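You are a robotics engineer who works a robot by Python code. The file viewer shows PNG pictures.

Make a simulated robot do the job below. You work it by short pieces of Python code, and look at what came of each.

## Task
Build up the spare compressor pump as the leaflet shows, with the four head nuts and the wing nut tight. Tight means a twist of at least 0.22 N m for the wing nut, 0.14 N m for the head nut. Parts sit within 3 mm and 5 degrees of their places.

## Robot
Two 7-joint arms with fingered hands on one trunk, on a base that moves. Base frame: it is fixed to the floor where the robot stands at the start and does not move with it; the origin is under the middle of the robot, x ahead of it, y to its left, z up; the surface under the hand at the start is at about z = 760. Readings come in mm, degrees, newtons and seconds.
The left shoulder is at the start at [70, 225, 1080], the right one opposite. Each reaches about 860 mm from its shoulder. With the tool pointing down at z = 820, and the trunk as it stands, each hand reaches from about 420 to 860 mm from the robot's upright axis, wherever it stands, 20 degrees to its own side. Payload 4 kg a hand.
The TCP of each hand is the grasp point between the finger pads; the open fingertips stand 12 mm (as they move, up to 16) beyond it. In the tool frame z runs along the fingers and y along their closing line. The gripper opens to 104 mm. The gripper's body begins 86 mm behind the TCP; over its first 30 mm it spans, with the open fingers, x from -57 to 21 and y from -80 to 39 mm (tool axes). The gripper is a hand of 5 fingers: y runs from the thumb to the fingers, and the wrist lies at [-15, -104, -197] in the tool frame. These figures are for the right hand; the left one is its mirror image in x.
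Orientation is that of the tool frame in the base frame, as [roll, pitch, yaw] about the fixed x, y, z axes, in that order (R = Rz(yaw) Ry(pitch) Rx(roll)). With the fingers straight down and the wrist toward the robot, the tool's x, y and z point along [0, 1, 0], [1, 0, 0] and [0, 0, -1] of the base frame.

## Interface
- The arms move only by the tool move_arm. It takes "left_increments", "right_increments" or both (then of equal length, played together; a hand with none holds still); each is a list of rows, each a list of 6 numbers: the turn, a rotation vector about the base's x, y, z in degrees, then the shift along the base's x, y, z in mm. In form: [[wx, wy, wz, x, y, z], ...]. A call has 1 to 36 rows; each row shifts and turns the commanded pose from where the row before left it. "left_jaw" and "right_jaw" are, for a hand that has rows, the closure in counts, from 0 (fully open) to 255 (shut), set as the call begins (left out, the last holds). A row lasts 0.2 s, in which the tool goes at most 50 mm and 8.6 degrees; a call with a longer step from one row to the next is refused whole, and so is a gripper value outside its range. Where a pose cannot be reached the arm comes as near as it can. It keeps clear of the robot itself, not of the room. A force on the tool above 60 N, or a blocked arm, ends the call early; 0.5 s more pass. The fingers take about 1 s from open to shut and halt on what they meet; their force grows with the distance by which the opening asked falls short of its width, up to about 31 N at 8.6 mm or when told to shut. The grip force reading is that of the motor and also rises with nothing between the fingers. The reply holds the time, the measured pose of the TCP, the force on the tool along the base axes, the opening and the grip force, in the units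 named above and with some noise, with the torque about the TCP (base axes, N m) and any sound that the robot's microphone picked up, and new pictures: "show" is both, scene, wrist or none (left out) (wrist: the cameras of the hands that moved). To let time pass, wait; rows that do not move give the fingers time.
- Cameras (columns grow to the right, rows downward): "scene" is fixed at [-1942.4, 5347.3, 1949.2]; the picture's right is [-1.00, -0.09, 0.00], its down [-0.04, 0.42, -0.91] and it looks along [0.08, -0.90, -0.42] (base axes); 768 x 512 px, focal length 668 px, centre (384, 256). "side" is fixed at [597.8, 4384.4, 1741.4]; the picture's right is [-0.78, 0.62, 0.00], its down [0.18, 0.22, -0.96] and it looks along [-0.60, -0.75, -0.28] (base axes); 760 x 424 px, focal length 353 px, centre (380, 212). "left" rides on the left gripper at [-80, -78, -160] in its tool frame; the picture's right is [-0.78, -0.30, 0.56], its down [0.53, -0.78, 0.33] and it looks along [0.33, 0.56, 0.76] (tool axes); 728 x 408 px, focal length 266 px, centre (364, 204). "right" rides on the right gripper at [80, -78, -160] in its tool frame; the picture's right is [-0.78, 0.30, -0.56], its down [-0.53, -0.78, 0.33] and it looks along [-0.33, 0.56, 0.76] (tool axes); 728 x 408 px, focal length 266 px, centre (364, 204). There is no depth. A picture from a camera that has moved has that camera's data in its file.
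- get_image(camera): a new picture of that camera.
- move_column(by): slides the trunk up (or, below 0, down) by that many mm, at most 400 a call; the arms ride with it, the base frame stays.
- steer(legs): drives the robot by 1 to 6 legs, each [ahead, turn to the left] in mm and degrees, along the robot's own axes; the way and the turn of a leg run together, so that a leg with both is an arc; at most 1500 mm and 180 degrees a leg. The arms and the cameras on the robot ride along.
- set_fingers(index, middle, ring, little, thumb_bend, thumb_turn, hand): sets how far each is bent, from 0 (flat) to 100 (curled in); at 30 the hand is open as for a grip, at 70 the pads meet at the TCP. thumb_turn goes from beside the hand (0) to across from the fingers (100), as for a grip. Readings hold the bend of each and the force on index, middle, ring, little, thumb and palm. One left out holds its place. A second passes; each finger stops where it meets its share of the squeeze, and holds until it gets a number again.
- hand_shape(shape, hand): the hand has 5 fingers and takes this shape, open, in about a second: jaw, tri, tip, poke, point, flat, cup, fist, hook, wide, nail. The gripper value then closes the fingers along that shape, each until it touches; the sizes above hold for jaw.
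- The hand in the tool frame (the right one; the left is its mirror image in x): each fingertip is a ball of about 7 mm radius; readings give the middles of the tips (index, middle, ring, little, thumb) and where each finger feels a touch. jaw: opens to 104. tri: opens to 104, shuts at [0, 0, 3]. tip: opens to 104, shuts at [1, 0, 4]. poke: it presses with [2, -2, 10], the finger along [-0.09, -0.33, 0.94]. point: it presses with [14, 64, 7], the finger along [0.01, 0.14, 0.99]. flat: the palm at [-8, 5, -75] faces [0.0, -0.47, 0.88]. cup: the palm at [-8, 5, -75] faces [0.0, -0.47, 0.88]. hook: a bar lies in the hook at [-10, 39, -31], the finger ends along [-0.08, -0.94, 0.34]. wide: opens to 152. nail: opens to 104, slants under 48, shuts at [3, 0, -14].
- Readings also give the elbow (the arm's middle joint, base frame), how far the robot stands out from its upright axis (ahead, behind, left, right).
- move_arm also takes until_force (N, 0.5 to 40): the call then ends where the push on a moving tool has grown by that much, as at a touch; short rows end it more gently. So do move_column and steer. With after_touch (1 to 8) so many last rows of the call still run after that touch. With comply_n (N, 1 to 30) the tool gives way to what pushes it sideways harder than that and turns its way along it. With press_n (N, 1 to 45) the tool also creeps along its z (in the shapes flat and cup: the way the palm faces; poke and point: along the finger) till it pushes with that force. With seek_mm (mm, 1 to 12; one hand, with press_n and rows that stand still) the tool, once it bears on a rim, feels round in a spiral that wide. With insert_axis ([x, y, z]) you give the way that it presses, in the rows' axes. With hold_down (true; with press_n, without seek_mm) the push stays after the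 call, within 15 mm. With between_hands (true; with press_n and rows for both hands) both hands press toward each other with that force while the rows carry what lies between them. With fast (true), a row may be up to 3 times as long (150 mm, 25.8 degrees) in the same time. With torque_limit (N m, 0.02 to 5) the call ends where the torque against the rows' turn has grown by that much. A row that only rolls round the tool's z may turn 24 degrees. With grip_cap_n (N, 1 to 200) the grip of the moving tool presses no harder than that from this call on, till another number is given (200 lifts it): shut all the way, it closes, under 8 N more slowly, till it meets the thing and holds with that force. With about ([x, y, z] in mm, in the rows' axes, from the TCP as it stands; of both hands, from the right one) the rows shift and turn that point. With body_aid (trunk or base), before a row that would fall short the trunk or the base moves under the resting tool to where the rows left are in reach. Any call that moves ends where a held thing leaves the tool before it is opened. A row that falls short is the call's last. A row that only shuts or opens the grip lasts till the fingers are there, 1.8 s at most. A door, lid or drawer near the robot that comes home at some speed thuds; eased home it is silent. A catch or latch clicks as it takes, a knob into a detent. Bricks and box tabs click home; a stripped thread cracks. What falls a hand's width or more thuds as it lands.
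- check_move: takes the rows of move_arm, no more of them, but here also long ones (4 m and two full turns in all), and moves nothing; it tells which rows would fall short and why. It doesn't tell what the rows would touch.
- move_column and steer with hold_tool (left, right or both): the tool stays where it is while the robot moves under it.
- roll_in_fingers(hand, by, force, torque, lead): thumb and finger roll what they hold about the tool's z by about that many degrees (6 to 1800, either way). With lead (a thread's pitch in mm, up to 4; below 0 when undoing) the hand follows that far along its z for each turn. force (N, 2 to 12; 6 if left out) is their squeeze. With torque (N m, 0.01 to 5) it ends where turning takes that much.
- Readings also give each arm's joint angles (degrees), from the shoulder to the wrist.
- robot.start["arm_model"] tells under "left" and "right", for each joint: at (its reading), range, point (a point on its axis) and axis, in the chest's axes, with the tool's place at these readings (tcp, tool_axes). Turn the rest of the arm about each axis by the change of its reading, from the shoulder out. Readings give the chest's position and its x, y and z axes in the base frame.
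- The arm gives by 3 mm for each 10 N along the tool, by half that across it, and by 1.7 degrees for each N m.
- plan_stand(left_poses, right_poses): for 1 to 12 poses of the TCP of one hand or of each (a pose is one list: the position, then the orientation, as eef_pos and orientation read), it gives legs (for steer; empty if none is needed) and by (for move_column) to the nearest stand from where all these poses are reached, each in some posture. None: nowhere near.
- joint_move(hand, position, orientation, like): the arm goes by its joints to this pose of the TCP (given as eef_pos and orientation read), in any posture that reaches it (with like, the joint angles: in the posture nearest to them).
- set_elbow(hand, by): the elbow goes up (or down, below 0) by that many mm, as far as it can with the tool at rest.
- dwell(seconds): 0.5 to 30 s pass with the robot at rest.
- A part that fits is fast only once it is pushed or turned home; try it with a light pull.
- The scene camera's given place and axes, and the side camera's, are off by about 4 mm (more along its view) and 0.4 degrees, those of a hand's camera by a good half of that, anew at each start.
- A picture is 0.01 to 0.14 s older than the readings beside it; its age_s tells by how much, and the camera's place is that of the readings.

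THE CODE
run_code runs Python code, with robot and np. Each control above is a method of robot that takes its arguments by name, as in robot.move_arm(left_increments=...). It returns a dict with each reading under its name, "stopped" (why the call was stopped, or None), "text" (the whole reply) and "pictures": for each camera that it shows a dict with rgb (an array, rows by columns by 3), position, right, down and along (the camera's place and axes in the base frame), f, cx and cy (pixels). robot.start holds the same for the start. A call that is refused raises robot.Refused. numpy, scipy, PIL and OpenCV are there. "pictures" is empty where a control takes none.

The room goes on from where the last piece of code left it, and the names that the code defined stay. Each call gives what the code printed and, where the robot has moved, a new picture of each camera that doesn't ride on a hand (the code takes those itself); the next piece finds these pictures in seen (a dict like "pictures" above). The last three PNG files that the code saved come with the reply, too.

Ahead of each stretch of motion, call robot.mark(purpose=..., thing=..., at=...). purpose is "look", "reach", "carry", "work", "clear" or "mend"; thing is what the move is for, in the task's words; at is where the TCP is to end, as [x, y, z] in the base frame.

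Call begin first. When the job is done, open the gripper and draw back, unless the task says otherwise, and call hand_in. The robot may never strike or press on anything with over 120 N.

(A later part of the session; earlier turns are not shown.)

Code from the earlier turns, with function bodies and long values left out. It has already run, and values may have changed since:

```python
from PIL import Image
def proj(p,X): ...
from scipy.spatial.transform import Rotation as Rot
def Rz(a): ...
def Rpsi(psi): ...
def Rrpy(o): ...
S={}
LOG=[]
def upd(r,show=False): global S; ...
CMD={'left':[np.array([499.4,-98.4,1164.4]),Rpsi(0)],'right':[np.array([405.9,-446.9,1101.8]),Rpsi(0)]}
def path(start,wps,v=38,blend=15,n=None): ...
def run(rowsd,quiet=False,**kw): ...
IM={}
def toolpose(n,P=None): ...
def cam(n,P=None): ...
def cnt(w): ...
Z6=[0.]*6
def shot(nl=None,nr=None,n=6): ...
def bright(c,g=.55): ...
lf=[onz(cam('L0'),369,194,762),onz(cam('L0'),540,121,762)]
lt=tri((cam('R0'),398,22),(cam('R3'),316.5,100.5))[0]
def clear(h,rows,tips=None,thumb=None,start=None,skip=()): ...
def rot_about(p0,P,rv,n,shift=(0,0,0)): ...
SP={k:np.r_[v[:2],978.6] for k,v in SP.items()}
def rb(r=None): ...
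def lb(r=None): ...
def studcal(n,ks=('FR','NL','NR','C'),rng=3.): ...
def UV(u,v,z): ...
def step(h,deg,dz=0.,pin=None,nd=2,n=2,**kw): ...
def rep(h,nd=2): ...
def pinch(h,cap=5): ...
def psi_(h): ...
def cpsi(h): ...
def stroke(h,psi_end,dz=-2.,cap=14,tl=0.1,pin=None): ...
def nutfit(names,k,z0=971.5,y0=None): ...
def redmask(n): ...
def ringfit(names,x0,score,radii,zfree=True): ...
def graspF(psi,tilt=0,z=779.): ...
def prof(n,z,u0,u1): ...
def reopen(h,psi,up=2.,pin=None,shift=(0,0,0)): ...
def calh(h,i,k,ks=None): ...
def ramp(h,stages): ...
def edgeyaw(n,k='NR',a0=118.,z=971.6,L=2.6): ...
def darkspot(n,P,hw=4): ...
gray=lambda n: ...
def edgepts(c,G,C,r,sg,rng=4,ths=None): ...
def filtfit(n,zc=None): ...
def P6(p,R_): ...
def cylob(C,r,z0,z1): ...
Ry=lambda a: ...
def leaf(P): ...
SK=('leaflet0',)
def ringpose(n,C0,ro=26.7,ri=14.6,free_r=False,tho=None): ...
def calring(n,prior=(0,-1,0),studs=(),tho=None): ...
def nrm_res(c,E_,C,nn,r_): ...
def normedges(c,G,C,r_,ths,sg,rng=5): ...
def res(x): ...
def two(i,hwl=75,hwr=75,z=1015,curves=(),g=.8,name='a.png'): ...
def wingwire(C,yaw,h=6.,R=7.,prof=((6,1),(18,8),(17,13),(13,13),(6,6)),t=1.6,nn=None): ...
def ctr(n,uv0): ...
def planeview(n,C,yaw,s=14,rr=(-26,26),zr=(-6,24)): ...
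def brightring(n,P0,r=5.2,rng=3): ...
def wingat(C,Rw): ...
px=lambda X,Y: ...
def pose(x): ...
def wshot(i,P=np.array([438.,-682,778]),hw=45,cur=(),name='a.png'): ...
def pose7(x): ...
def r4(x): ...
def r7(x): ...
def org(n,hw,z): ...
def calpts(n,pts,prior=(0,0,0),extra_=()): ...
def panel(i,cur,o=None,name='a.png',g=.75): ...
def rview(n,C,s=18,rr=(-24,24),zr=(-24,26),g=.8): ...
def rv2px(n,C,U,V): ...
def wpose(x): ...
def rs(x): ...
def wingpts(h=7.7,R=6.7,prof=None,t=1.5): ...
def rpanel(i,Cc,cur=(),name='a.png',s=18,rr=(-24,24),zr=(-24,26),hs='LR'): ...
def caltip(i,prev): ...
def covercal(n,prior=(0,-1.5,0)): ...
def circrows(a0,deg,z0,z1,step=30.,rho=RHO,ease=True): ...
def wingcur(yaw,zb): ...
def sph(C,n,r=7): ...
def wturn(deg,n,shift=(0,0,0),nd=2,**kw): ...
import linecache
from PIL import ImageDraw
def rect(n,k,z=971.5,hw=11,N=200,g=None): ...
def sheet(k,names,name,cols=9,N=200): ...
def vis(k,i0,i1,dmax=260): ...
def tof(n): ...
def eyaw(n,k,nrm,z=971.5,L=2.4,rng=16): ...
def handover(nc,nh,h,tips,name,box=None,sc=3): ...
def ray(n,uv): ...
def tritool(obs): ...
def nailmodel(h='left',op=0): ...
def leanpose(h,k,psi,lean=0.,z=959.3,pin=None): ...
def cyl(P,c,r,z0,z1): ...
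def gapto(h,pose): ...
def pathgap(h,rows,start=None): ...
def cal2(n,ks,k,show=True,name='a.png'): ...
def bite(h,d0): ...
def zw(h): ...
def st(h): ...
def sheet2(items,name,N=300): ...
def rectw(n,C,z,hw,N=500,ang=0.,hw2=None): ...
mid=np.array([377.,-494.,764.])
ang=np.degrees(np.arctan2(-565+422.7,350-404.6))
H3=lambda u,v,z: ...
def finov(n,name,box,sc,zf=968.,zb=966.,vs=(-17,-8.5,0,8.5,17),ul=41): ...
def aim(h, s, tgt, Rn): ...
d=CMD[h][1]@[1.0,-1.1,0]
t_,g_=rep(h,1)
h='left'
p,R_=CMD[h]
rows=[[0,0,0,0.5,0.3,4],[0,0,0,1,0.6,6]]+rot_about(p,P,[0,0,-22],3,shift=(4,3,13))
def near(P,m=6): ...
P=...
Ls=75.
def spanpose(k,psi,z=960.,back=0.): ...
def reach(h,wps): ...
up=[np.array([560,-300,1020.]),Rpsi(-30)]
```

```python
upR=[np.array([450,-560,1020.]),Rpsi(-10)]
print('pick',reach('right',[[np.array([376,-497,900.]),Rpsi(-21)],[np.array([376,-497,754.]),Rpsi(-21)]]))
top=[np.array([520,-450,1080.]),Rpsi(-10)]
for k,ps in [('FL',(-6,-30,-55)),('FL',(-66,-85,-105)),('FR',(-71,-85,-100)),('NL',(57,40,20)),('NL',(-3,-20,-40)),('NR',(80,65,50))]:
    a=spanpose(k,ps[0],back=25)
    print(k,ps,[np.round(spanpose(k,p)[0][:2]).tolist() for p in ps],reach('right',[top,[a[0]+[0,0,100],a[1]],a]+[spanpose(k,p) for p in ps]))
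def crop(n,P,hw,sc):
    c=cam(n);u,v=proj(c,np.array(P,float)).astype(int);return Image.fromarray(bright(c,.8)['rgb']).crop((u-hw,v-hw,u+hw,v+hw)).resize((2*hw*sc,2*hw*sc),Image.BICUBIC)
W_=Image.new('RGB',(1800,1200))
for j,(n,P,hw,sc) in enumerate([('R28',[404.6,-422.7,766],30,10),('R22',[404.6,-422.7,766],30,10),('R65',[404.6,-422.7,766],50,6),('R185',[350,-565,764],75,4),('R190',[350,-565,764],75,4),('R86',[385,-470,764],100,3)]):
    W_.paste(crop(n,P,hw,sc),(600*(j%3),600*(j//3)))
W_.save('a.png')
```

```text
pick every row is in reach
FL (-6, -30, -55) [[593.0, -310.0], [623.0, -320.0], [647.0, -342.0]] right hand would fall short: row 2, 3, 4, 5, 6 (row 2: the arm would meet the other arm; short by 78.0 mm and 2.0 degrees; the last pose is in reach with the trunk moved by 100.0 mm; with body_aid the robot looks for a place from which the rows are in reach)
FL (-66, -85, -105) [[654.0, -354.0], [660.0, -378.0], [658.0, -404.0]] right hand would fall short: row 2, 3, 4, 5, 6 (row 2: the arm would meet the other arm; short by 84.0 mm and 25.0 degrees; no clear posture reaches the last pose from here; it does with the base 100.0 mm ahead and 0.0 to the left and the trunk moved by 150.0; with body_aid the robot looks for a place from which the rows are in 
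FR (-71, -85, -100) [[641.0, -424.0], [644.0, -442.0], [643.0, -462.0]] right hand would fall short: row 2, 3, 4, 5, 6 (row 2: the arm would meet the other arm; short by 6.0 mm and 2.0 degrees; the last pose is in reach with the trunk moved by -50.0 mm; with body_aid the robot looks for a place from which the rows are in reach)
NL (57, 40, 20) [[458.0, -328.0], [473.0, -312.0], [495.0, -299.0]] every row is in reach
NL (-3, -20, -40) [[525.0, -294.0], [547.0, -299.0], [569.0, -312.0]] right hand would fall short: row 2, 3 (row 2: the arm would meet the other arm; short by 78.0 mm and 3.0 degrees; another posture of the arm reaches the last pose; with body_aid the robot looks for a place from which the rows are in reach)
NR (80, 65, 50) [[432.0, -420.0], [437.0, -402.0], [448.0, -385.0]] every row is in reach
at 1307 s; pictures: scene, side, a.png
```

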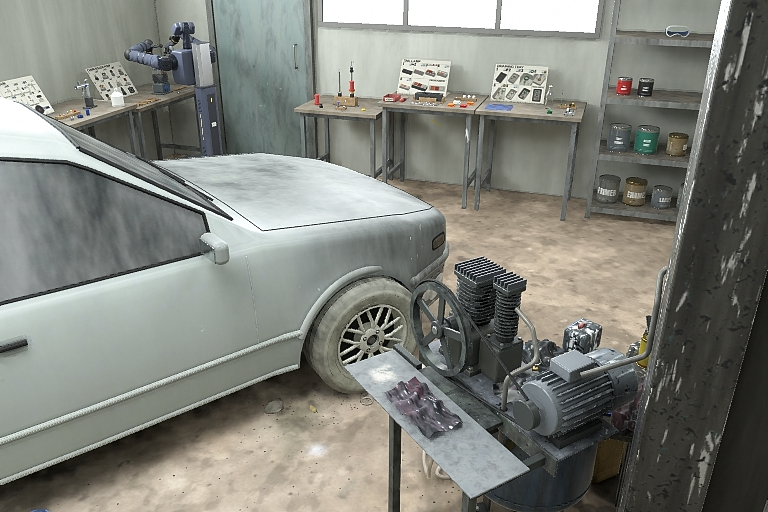

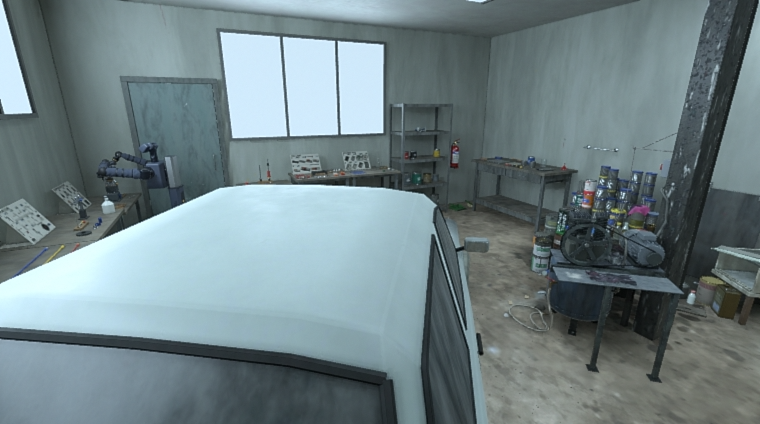

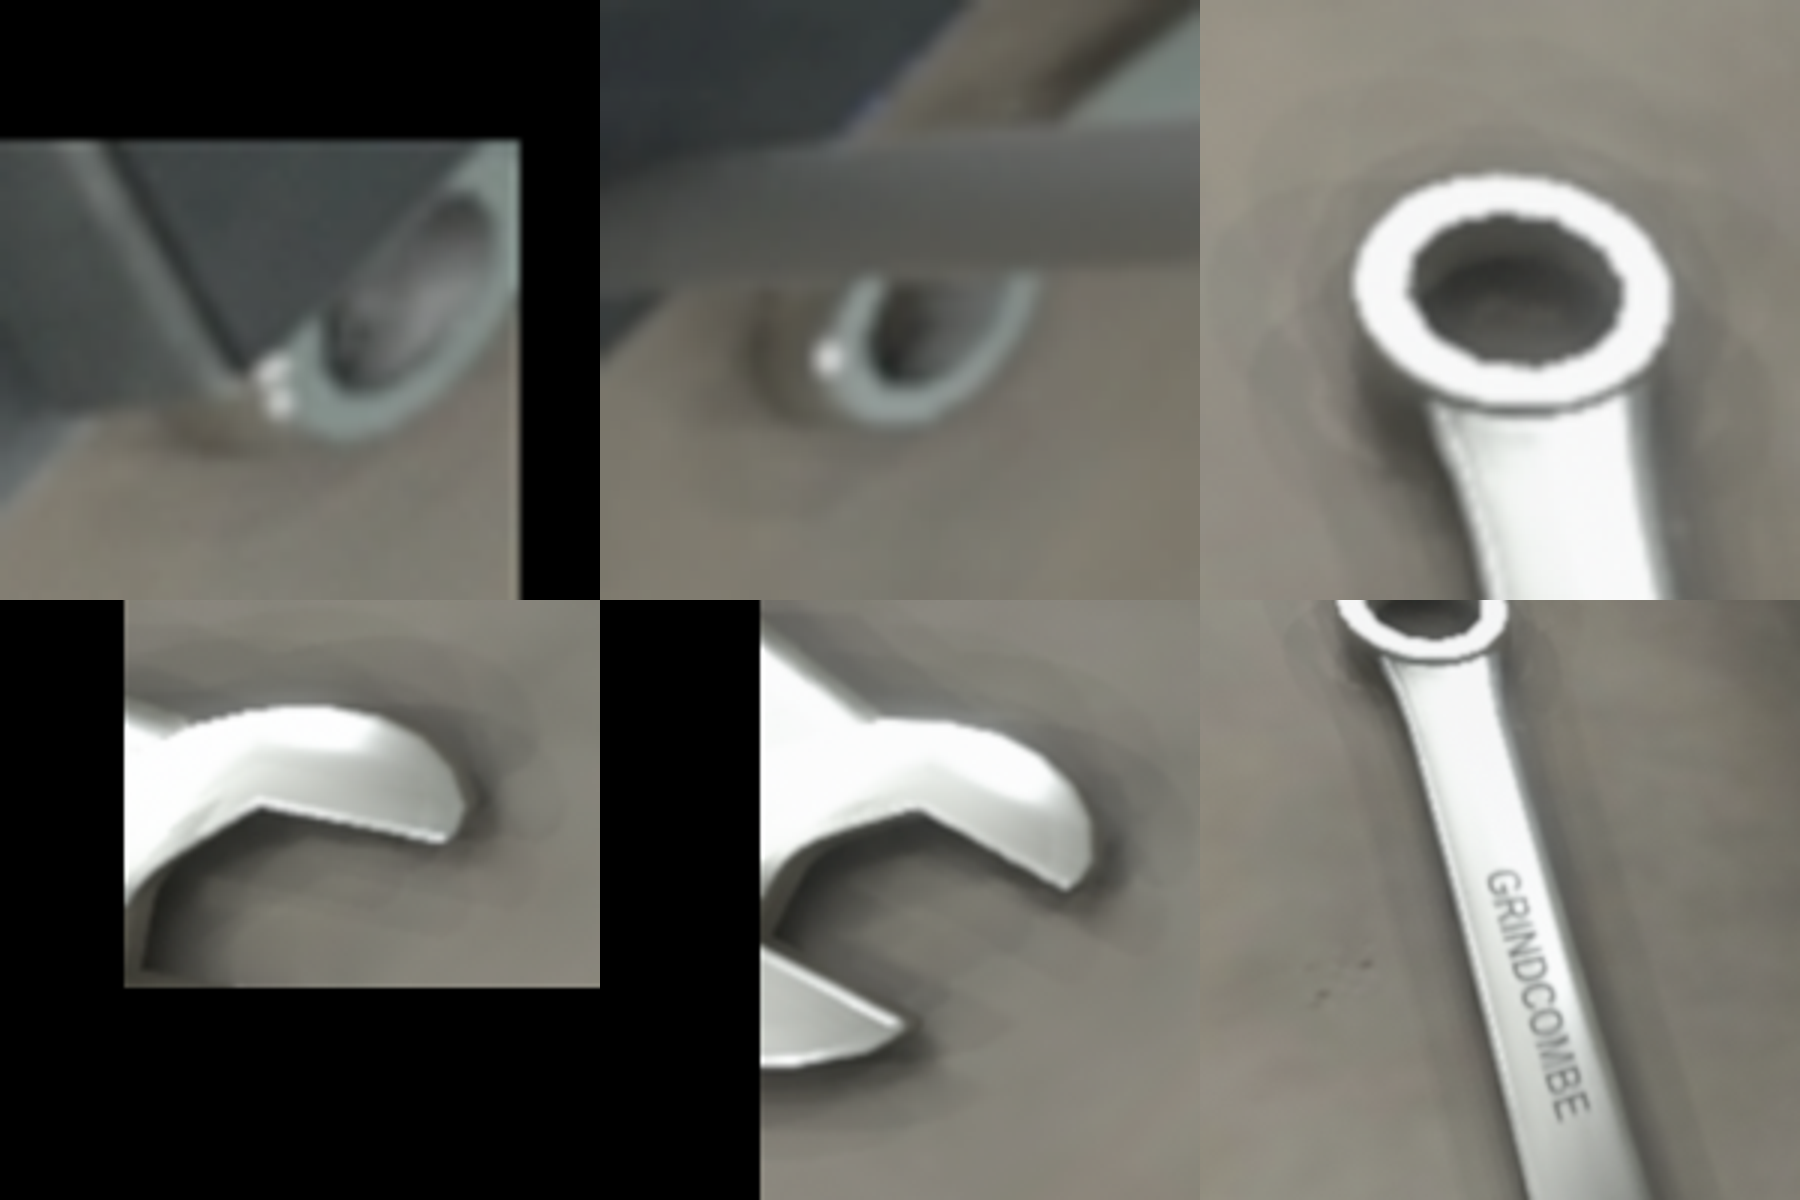

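```python
RL205=Rrpy([-168,45,66.1])
LOBS=[np.array([575,-232,915.]),RL205]
wl=[[np.array([606,-325,1000.]),Rpsi(-50)],LOBS]
HOV=[np.array([374.6,-499.7,776.]),Rpsi(-21)]
wr=[[np.array([400,-530,880.]),Rpsi(-20)],HOV]
n=max(len(path(CMD['left'],wl,38,20)),len(path(CMD['right'],wr,38,20)))
rl=path(CMD['left'],wl,38,20,n);rr=path(CMD['right'],wr,38,20,n)
open_tips=[[0.5,55.5,2.9],[8.4,-2.7,-46.8],[24.4,-6.5,-56.2],[36.7,-6.7,-62.5],[-1.6,-56.4,2.1]]
clear('left',rl,open_tips,skip=SK);clear('right',rr,skip=SK)
t_=robot.check_move(left_increments=rl,right_increments=rr)['text'];print(n,t_.split('\n')[0]);assert t_.startswith('every row')
robot.mark(purpose='reach',thing='spanner (to retighten the head nuts)',at=[float(x) for x in HOV[0]])
upd(robot.hand_shape(shape='nail',hand='right'))
run({'left':rl,'right':rr},left_jaw=0,right_jaw=cnt(26),grip_cap_n=200,quiet=True);lb();rb()
print(S['right_fingertips'])
shot('L214','R214',n=8)
Image.fromarray(bright(cam('R214'),.8)['rgb']).resize((1456,816),Image.LANCZOS).save('a.png')
Image.fromarray(bright(cam('L214'),.8)['rgb']).resize((1456,816),Image.LANCZOS).save('b.png')
rectw('R214',mid,765,100,2000,ang,25).save('c.png')
```

```text
Traceback (most recent call last):
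  File "code453", line 9, in <module>
    clear('left',rl,open_tips,skip=SK);clear('right',rr,skip=SK)
    ~~~~~^^^^^^^^^^^^^^^^^^^^^^^^^^^^^
  File "code48", line 33, in clear
    d=o_(P)-Sx[:,3];j=d.argmin()
      ~~^^^
  File "code360", line 4, in leaf
    v=P[:,0]*.2385+P[:,1]*.971;d=OB['leaflet0'](P);return np.where(v<-181,np.hypot(np.maximum(d,0),-181-v),d)
                                 ~~~~~~~~~~~~~~^^^
  File "code48", line 25, in <lambda>
    'leaflet':lambda P:(P-lf[0])@ln}
                       ~~~~~~~~~^~~
numpy._core._exceptions._UFuncNoLoopError: ufunc 'matmul' did not contain a loop with signature matching types (dtype('float64'), dtype('<U250')) -> None
at 1307 s; pictures: none, as the robot has not moved
```

```python
import ast
def redo(code,name):
    src=''.join(linecache.getlines(code));t=ast.parse(src)
    for nd in t.body:
        if isinstance(nd,ast.FunctionDef) and nd.name==name: exec(ast.get_source_segment(src,nd),globals())
redo('code2','ray')
ln=np.cross(lf[0]-lf[1],lt-lf[1]);ln/=np.linalg.norm(ln);ln*=np.sign(ln[2]);print(ln)
clear('left',rl,open_tips,skip=SK);clear('right',rr,skip=SK)
t_=robot.check_move(left_increments=rl,right_increments=rr)['text'];print(len(rl),t_.split('\n')[0]);assert t_.startswith('every row')
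```

```text
[-0.8  0.2  0.5]
left {'studs': (39, 1, [0, 56, 3]), 'cyl': (54, 4, [0, 56, 3]), 'head': (36, 0, [0, 56, 3]), 'filter': (36, 0, [-3, -41, -41]), 'cstud': (55, 0, [-4, -37, -52]), 'disc': (43, 0, [0, 56, 3]), 'cover': (33, 0, [-3, -41, -41])}
right {'crank': (66, 10, [0, 64, -37]), 'table': (3, 10, [0, -60, 1])}
11 every row is in reach
at 1309 s; pictures: scene, side
```

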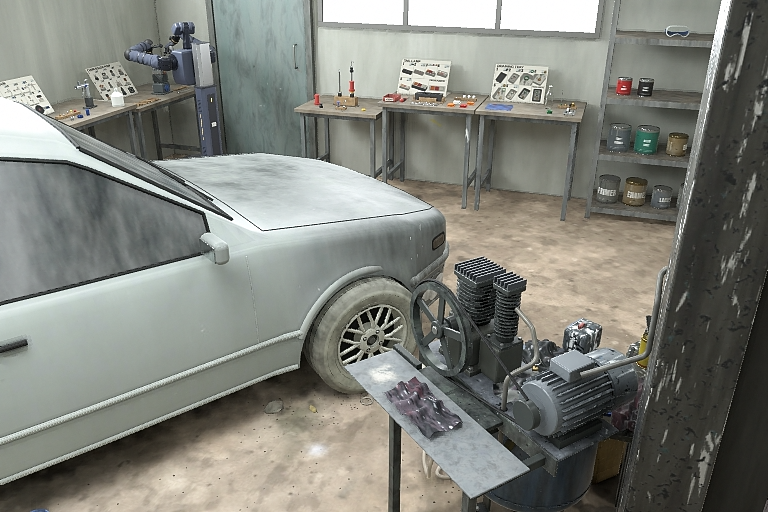

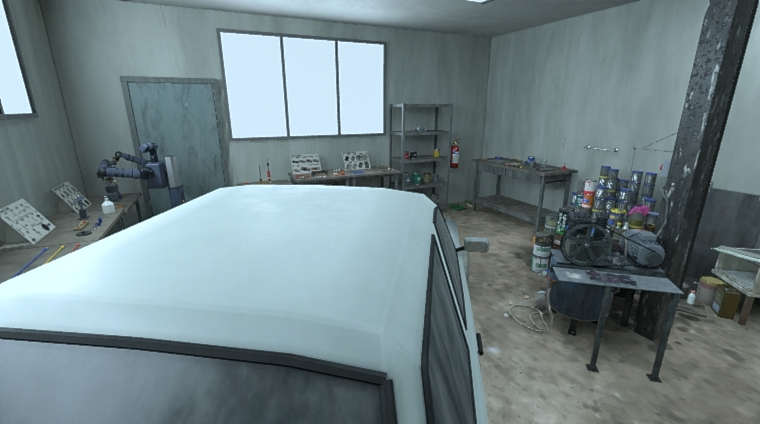

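```python
robot.mark(purpose='reach',thing='spanner (to retighten the head nuts)',at=[float(x) for x in HOV[0]])
upd(robot.hand_shape(shape='nail',hand='right'))
run({'left':rl,'right':rr},left_jaw=0,right_jaw=cnt(26),grip_cap_n=200,quiet=True);lb();rb()
print(S['right_fingertips'])
shot('L214','R214',n=8)
Image.fromarray(bright(cam('R214'),.8)['rgb']).resize((1456,816),Image.LANCZOS).save('a.png')
Image.fromarray(bright(cam('L214'),.8)['rgb']).resize((1456,816),Image.LANCZOS).save('b.png')
rectw('R214',mid,765,100,2000,ang,25).save('c.png')
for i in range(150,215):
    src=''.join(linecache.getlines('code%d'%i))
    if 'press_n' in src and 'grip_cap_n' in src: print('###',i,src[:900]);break
```

```text
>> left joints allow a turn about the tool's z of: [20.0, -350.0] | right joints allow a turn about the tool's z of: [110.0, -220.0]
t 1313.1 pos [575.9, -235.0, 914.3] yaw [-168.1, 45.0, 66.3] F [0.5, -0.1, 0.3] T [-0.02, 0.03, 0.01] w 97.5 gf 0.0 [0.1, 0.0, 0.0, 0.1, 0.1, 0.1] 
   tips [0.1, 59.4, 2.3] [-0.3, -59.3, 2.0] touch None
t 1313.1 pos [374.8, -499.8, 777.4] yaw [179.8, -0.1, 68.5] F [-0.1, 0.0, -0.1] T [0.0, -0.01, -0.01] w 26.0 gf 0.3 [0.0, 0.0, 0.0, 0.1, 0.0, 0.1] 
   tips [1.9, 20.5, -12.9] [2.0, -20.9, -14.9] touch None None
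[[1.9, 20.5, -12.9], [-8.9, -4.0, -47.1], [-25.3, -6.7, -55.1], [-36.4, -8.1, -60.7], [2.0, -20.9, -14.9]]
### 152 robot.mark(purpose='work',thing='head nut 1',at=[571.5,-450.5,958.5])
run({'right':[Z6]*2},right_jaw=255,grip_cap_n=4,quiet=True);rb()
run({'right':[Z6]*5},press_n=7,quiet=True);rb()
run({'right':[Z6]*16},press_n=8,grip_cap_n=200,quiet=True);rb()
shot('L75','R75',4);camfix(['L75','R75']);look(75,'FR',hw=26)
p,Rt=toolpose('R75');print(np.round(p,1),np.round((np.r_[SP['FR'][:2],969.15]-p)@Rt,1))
at 1319 s; pictures: scene, side, a.png, b.png, c.png
```

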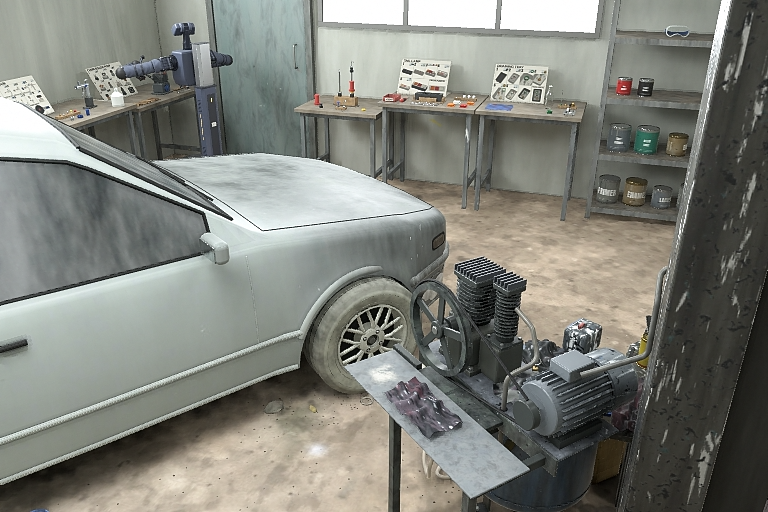

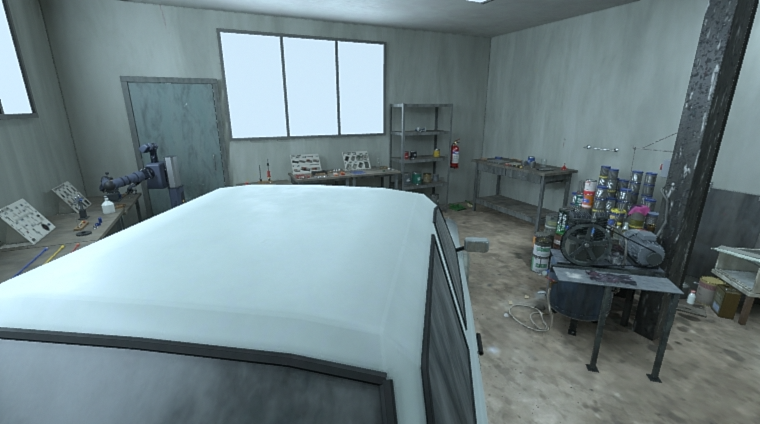

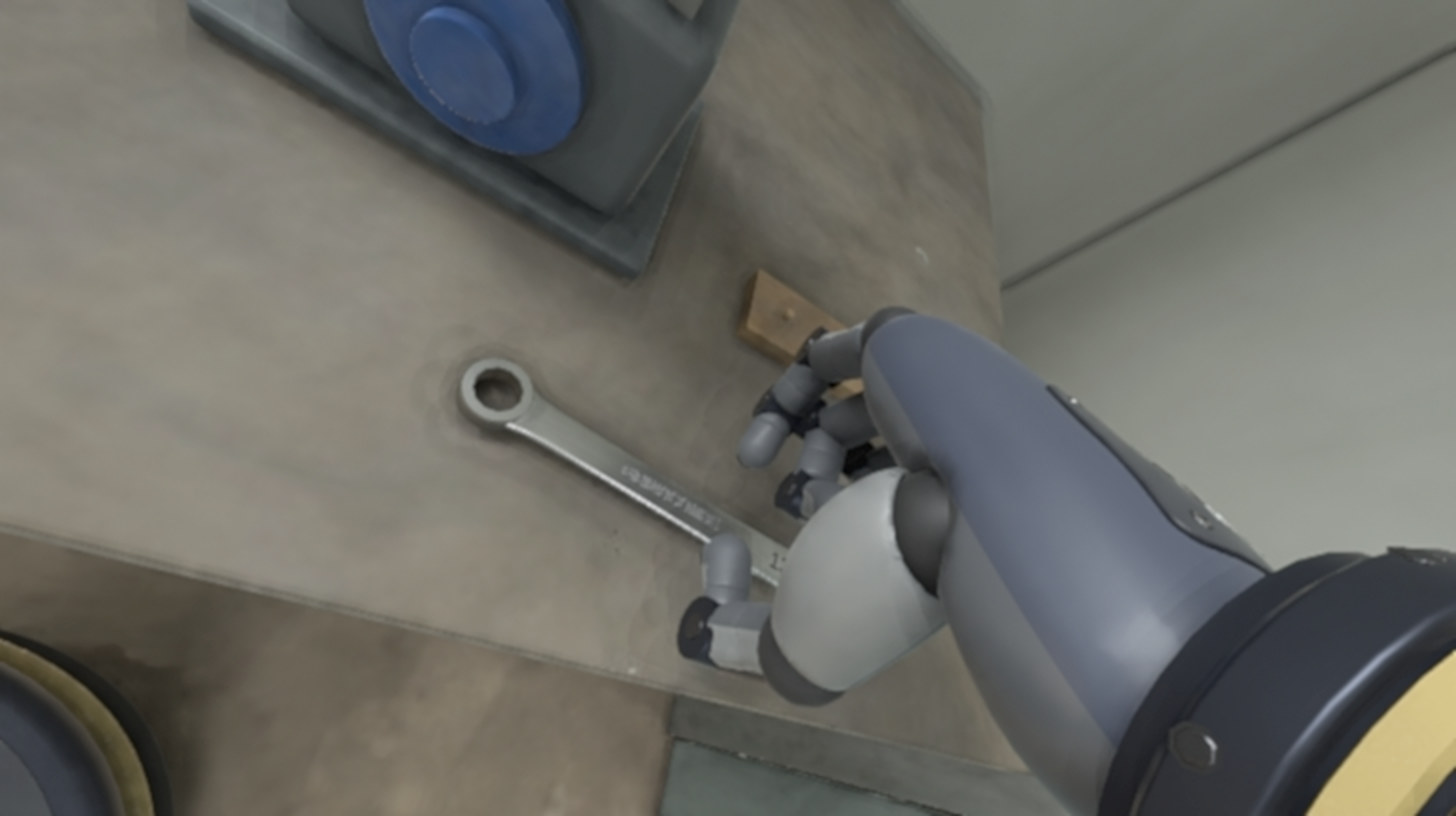

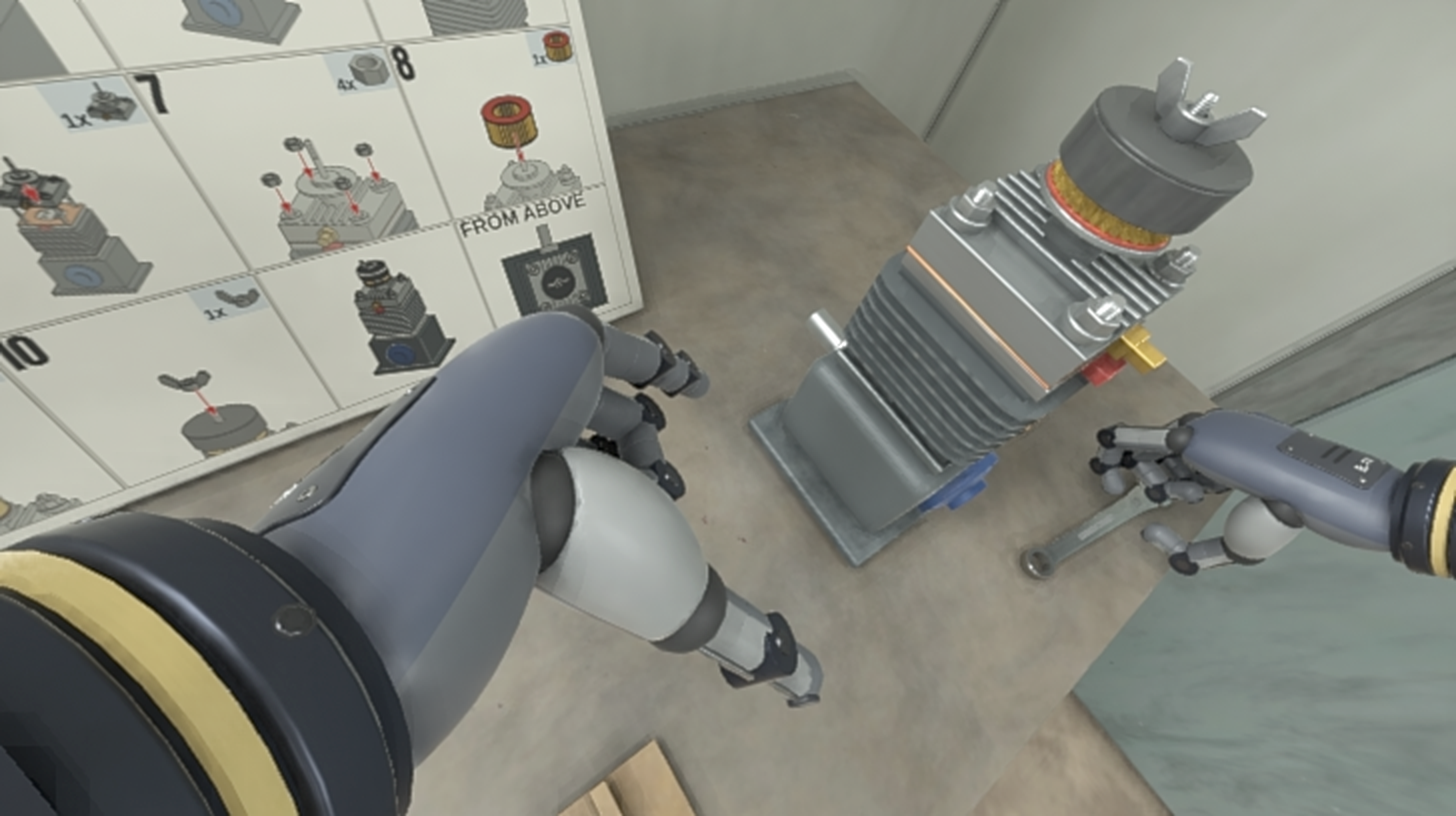

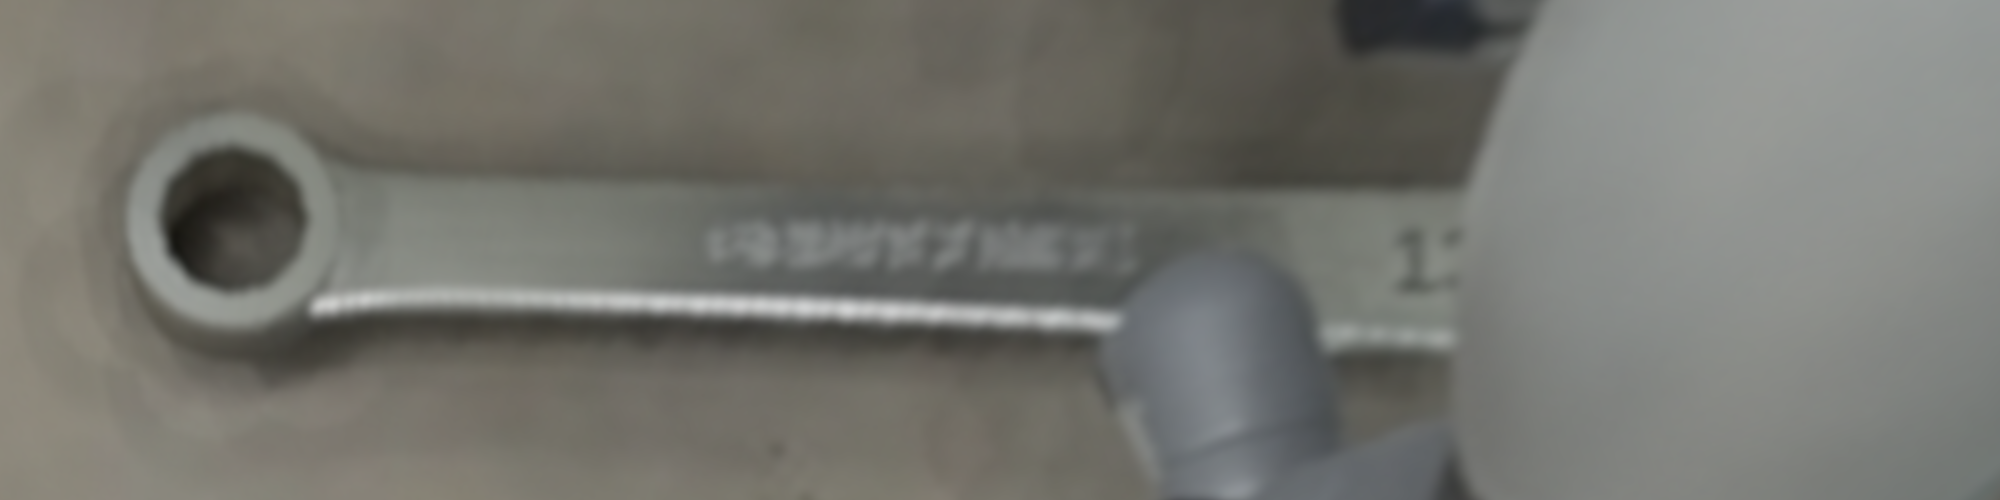

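```python
IM['R214']['d']=np.array([-.3,-1.2,0,0,0,0]);cal2('L214',('NL','FL','NR'),'NL',show=False)
names=['R214','R65','R86','R63','R190','R185','L123','L60']
W_=Image.new('RGB',(2000,300*len(names)))
for j,n in enumerate(names):
    im=rectw(n,mid,766,100,2000,ang,15);dr=ImageDraw.Draw(im);c=cam(n);e=np.array([np.cos(np.radians(ang)),np.sin(np.radians(ang))]);w=c['position']-mid
    dr.text((3,3),'%s s %.0f v %.0f h %.0f d %s'%(n,w[:2]@e,w[:2]@[-e[1],e[0]],w[2]-2,np.round(IM[n]['d'][:3],1)),fill='red');print(n,round(w[:2]@e),round(w[:2]@[-e[1],e[0]]),round(w[2]-2),np.round(IM[n]['d'][:3],1))
    dr.line([(0,150),(2000,150)],fill='lime')
    for x in range(0,2000,100): dr.line([(x,145),(x,155)],fill='lime')
    W_.paste(im,(0,300*j))
W_.crop((0,0,2000,1200)).save('a.png');W_.crop((0,1200,2000,2400)).save('b.png')
```

```text
NL [10.5 -2.   0. ] FL [ 7.9 -1.   0.6] NR [ 3.7 -1.8  0. ] res [ 0.3  0.1 -0.3 -0.3  0.1  0.2]
L214 stud top in tool [-147.7   15.7   56.1] cam corr [-0.6 -0.9  0.7 -0.  -0.  -0. ]
R214 -73 -74 166 [-0.3 -1.2  0. ]
R65 -2 -10 154 [0. 0. 0.]
R86 23 -2 160 [0. 0. 0.]
R63 -3 -12 201 [ 0.2  0.  -0. ]
R190 113 26 155 [0. 0. 0.]
R185 92 37 158 [0. 0. 0.]
L123 -167 44 355 [-0.6 -1.  -0.5]
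L60 -72 53 419 [ 0.1  0.3 -1. ]
at 1319 s; pictures: a.png, b.png
```

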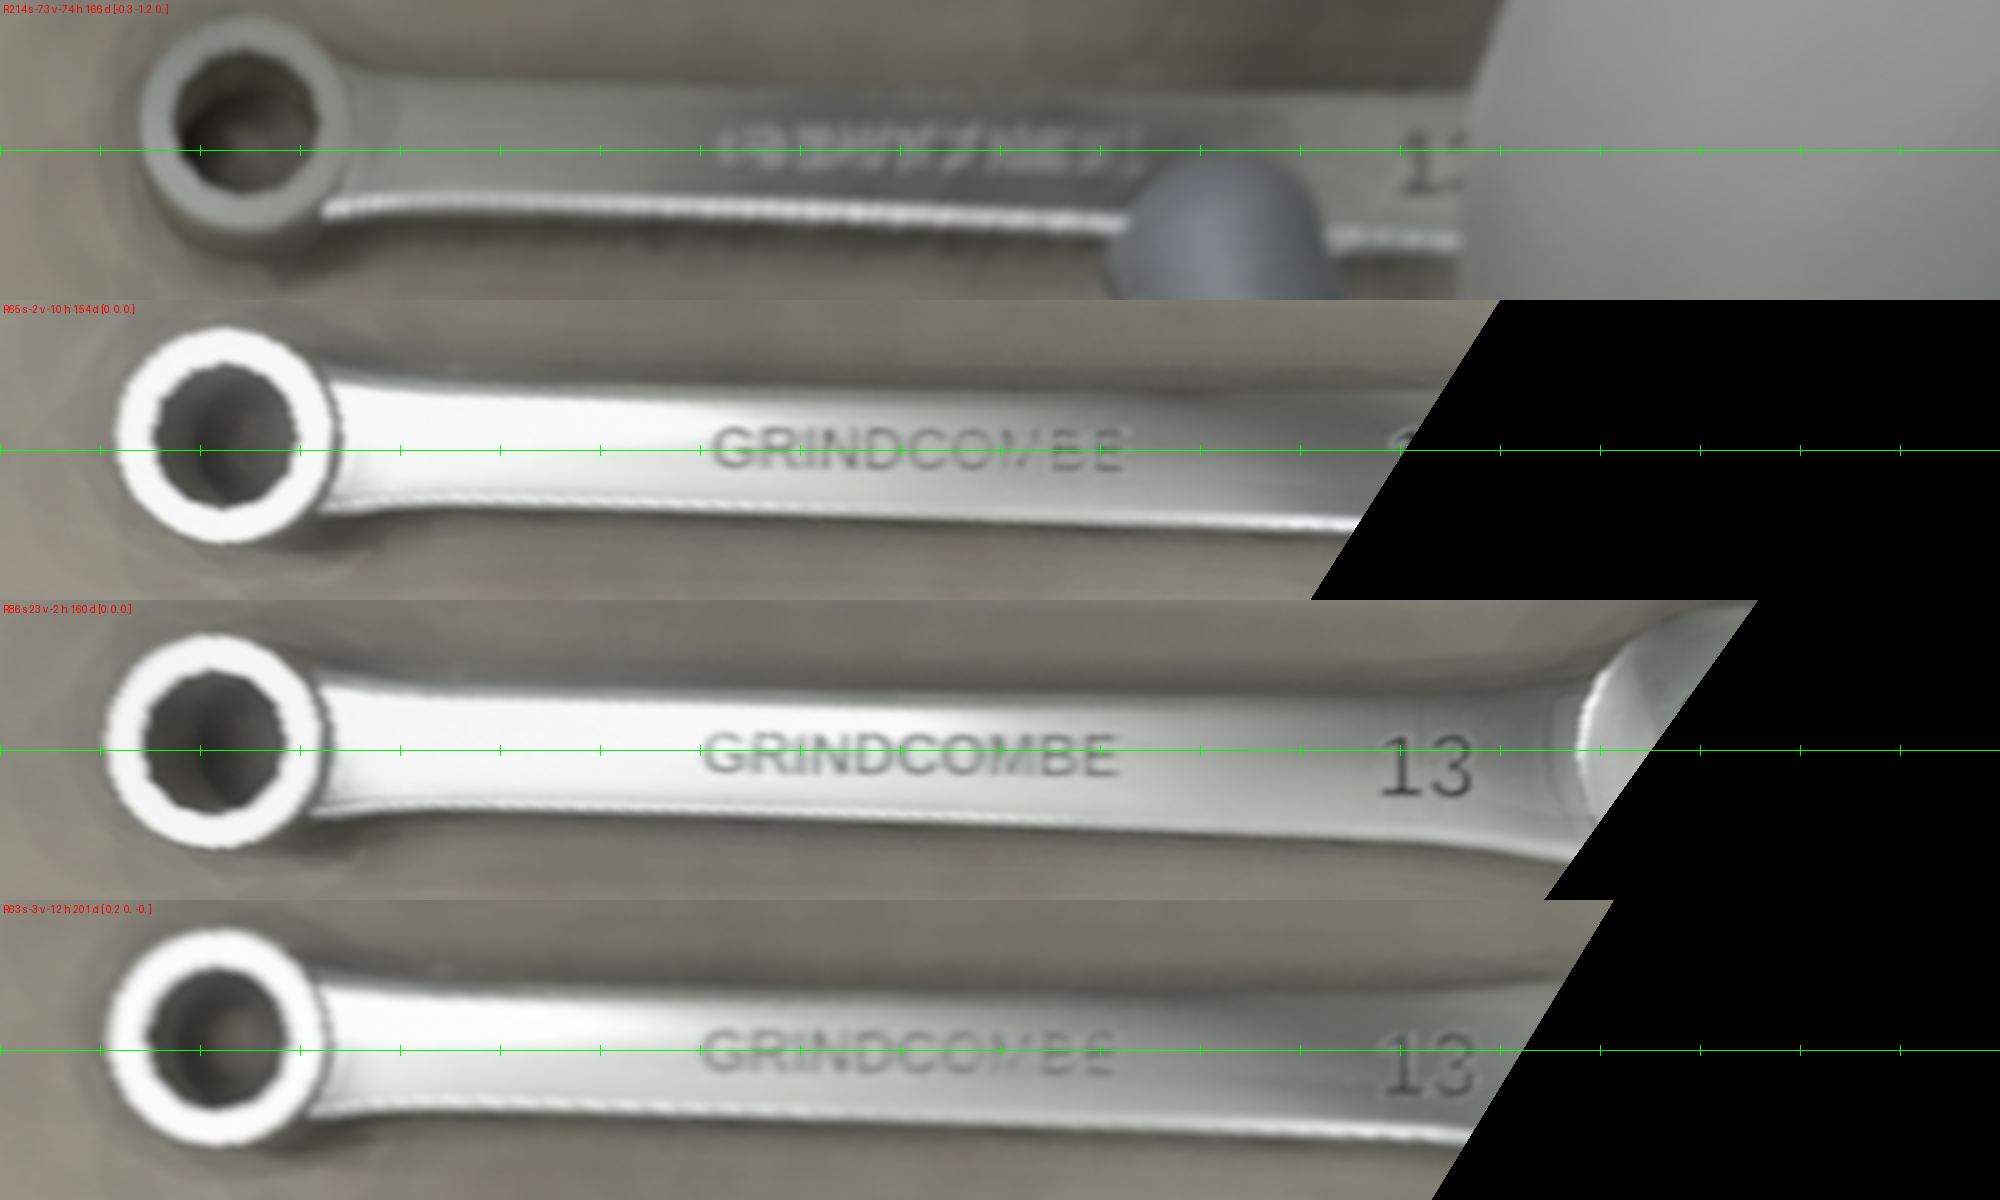

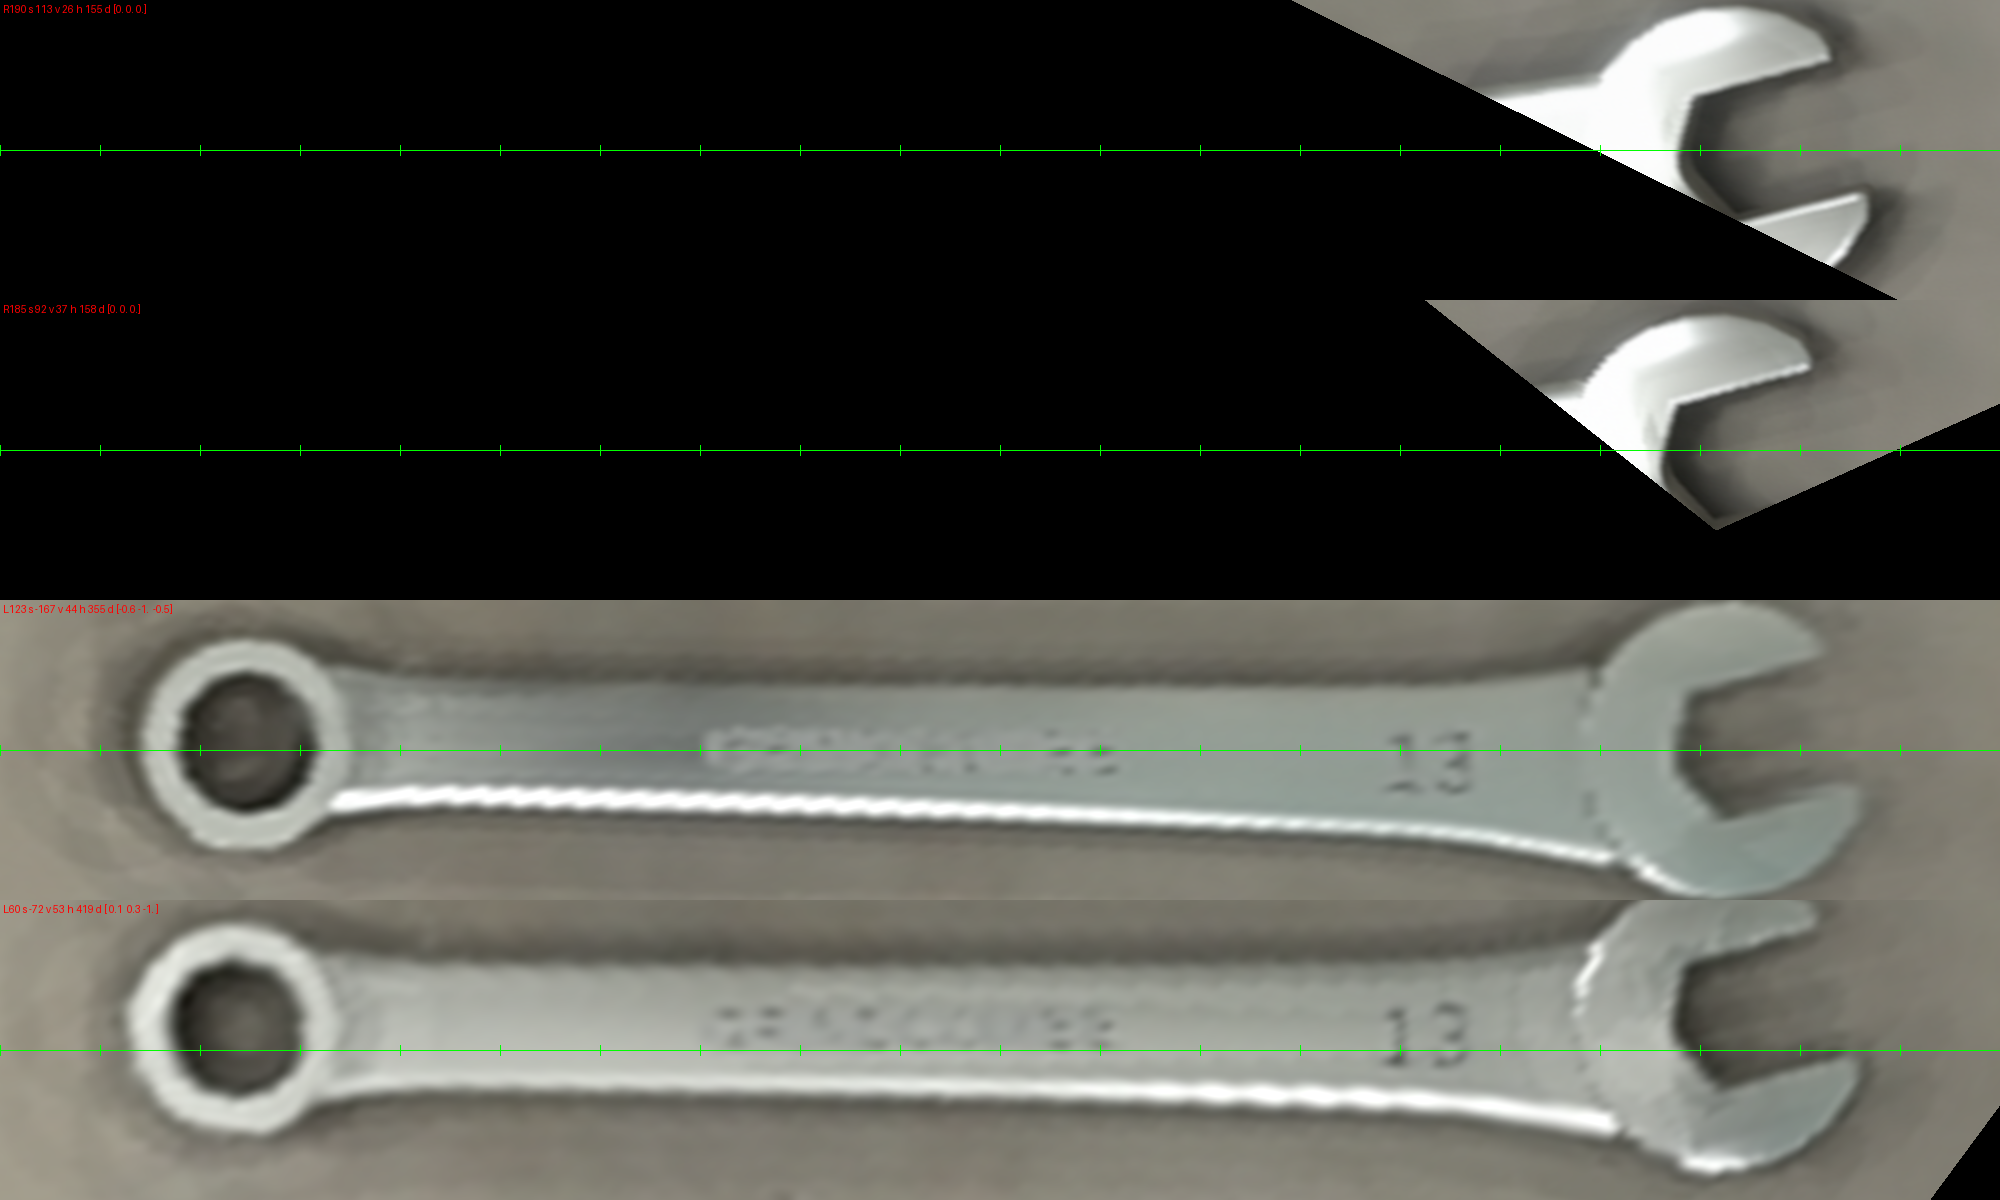

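```python
h='right'
e_=np.array([np.cos(np.radians(ang)),np.sin(np.radians(ang)),0]);f_=np.array([-e_[1],e_[0],0])
Pg=np.r_[mid[:2],764.6]+5*e_-0.2*f_
p,Rt=toolpose('R214');s=(Pg-p)@Rt;xd=Rt[:,0];print('pinch point in tool',np.round(s,1),'tool x dir',np.degrees(np.arctan2(xd[1],xd[0])),IM['R214']['raw'],CMD[h][0])
dps=(-112.4+180)-np.degrees(np.arctan2(xd[1],xd[0]));Rn=Rz(dps)@CMD[h][1]
b=aim(h,s,[2.3,-0.3,-3.0-4.],Rn);print(b[0],dps)
robot.mark(purpose='reach',thing='spanner',at=[float(b[0][0]),float(b[0][1]),754.])
rows=path(CMD[h],[[b[0]+[0,0,8],b[1]],[b[0]+[0,0,1.5],b[1]]],n=3)+[[0,0,0,0,0,-2.]]*2+[[0,0,0,0,0,-1.]]*6
r=run({h:rows},until_force=2.5);print(S['right_fingertips'],S.get('right_touch'))
shot(None,'R215',n=4)
Image.fromarray(bright(cam('R215'),.8)['rgb'][150:350,220:480]).resize((1560,1200),Image.LANCZOS).save('a.png')
```

```text
pinch point in tool [ 2.1 -0.6 12.5] tool x dir 68.55527437229631 [array([ 375.3, -499.4,  776.8]), array([ 374.8, -499.8,  777.4])] [ 374.6 -499.7  776. ]
[ 374.2 -499.7  756.5] -0.9552743722963157
STOPPED: stopped in row 9 (right hand): the force on the tool changed by as much as was asked; the commanded pose now lies on the row's line, as far along as the tool got
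right t 1321.9 pos [374.7, -500.1, 754.1] cmd [ 374.7 -500.1  754.1] rpy [179.8, -0.1, 67.5] F [-0.6, 0.2, 0.5] T [0.01, 0.0, -0.02] 
  w 26.1 gf 0.1 [0.7, 0.0, 0.0, 0.0, 0.0, 0.0] q [52.6, 68.4, -76.6, 124.0, 34.2, -57.6, 61.0] el [-7.9, -591.5, 1013.8] chest z 1094.6
  >> right_touch: [[6.5, 15.7, -6.7], -, -, -, -] | right joints allow a turn about the tool's z of: [110.0, -220.0] | stopped in row 9 (right hand): the force on the tool changed by as much as was asked; the commanded pose now lies on the row's line, as far along as the tool got
[[1.2, 19.5, -13.4], [-8.9, -4.0, -47.1], [-25.3, -6.7, -55.1], [-36.4, -8.1, -60.7], [2.0, -20.9, -14.9]] [[6.5, 15.7, -6.7], None, None, None, None]
at 1324 s; pictures: scene, side, a.png
```

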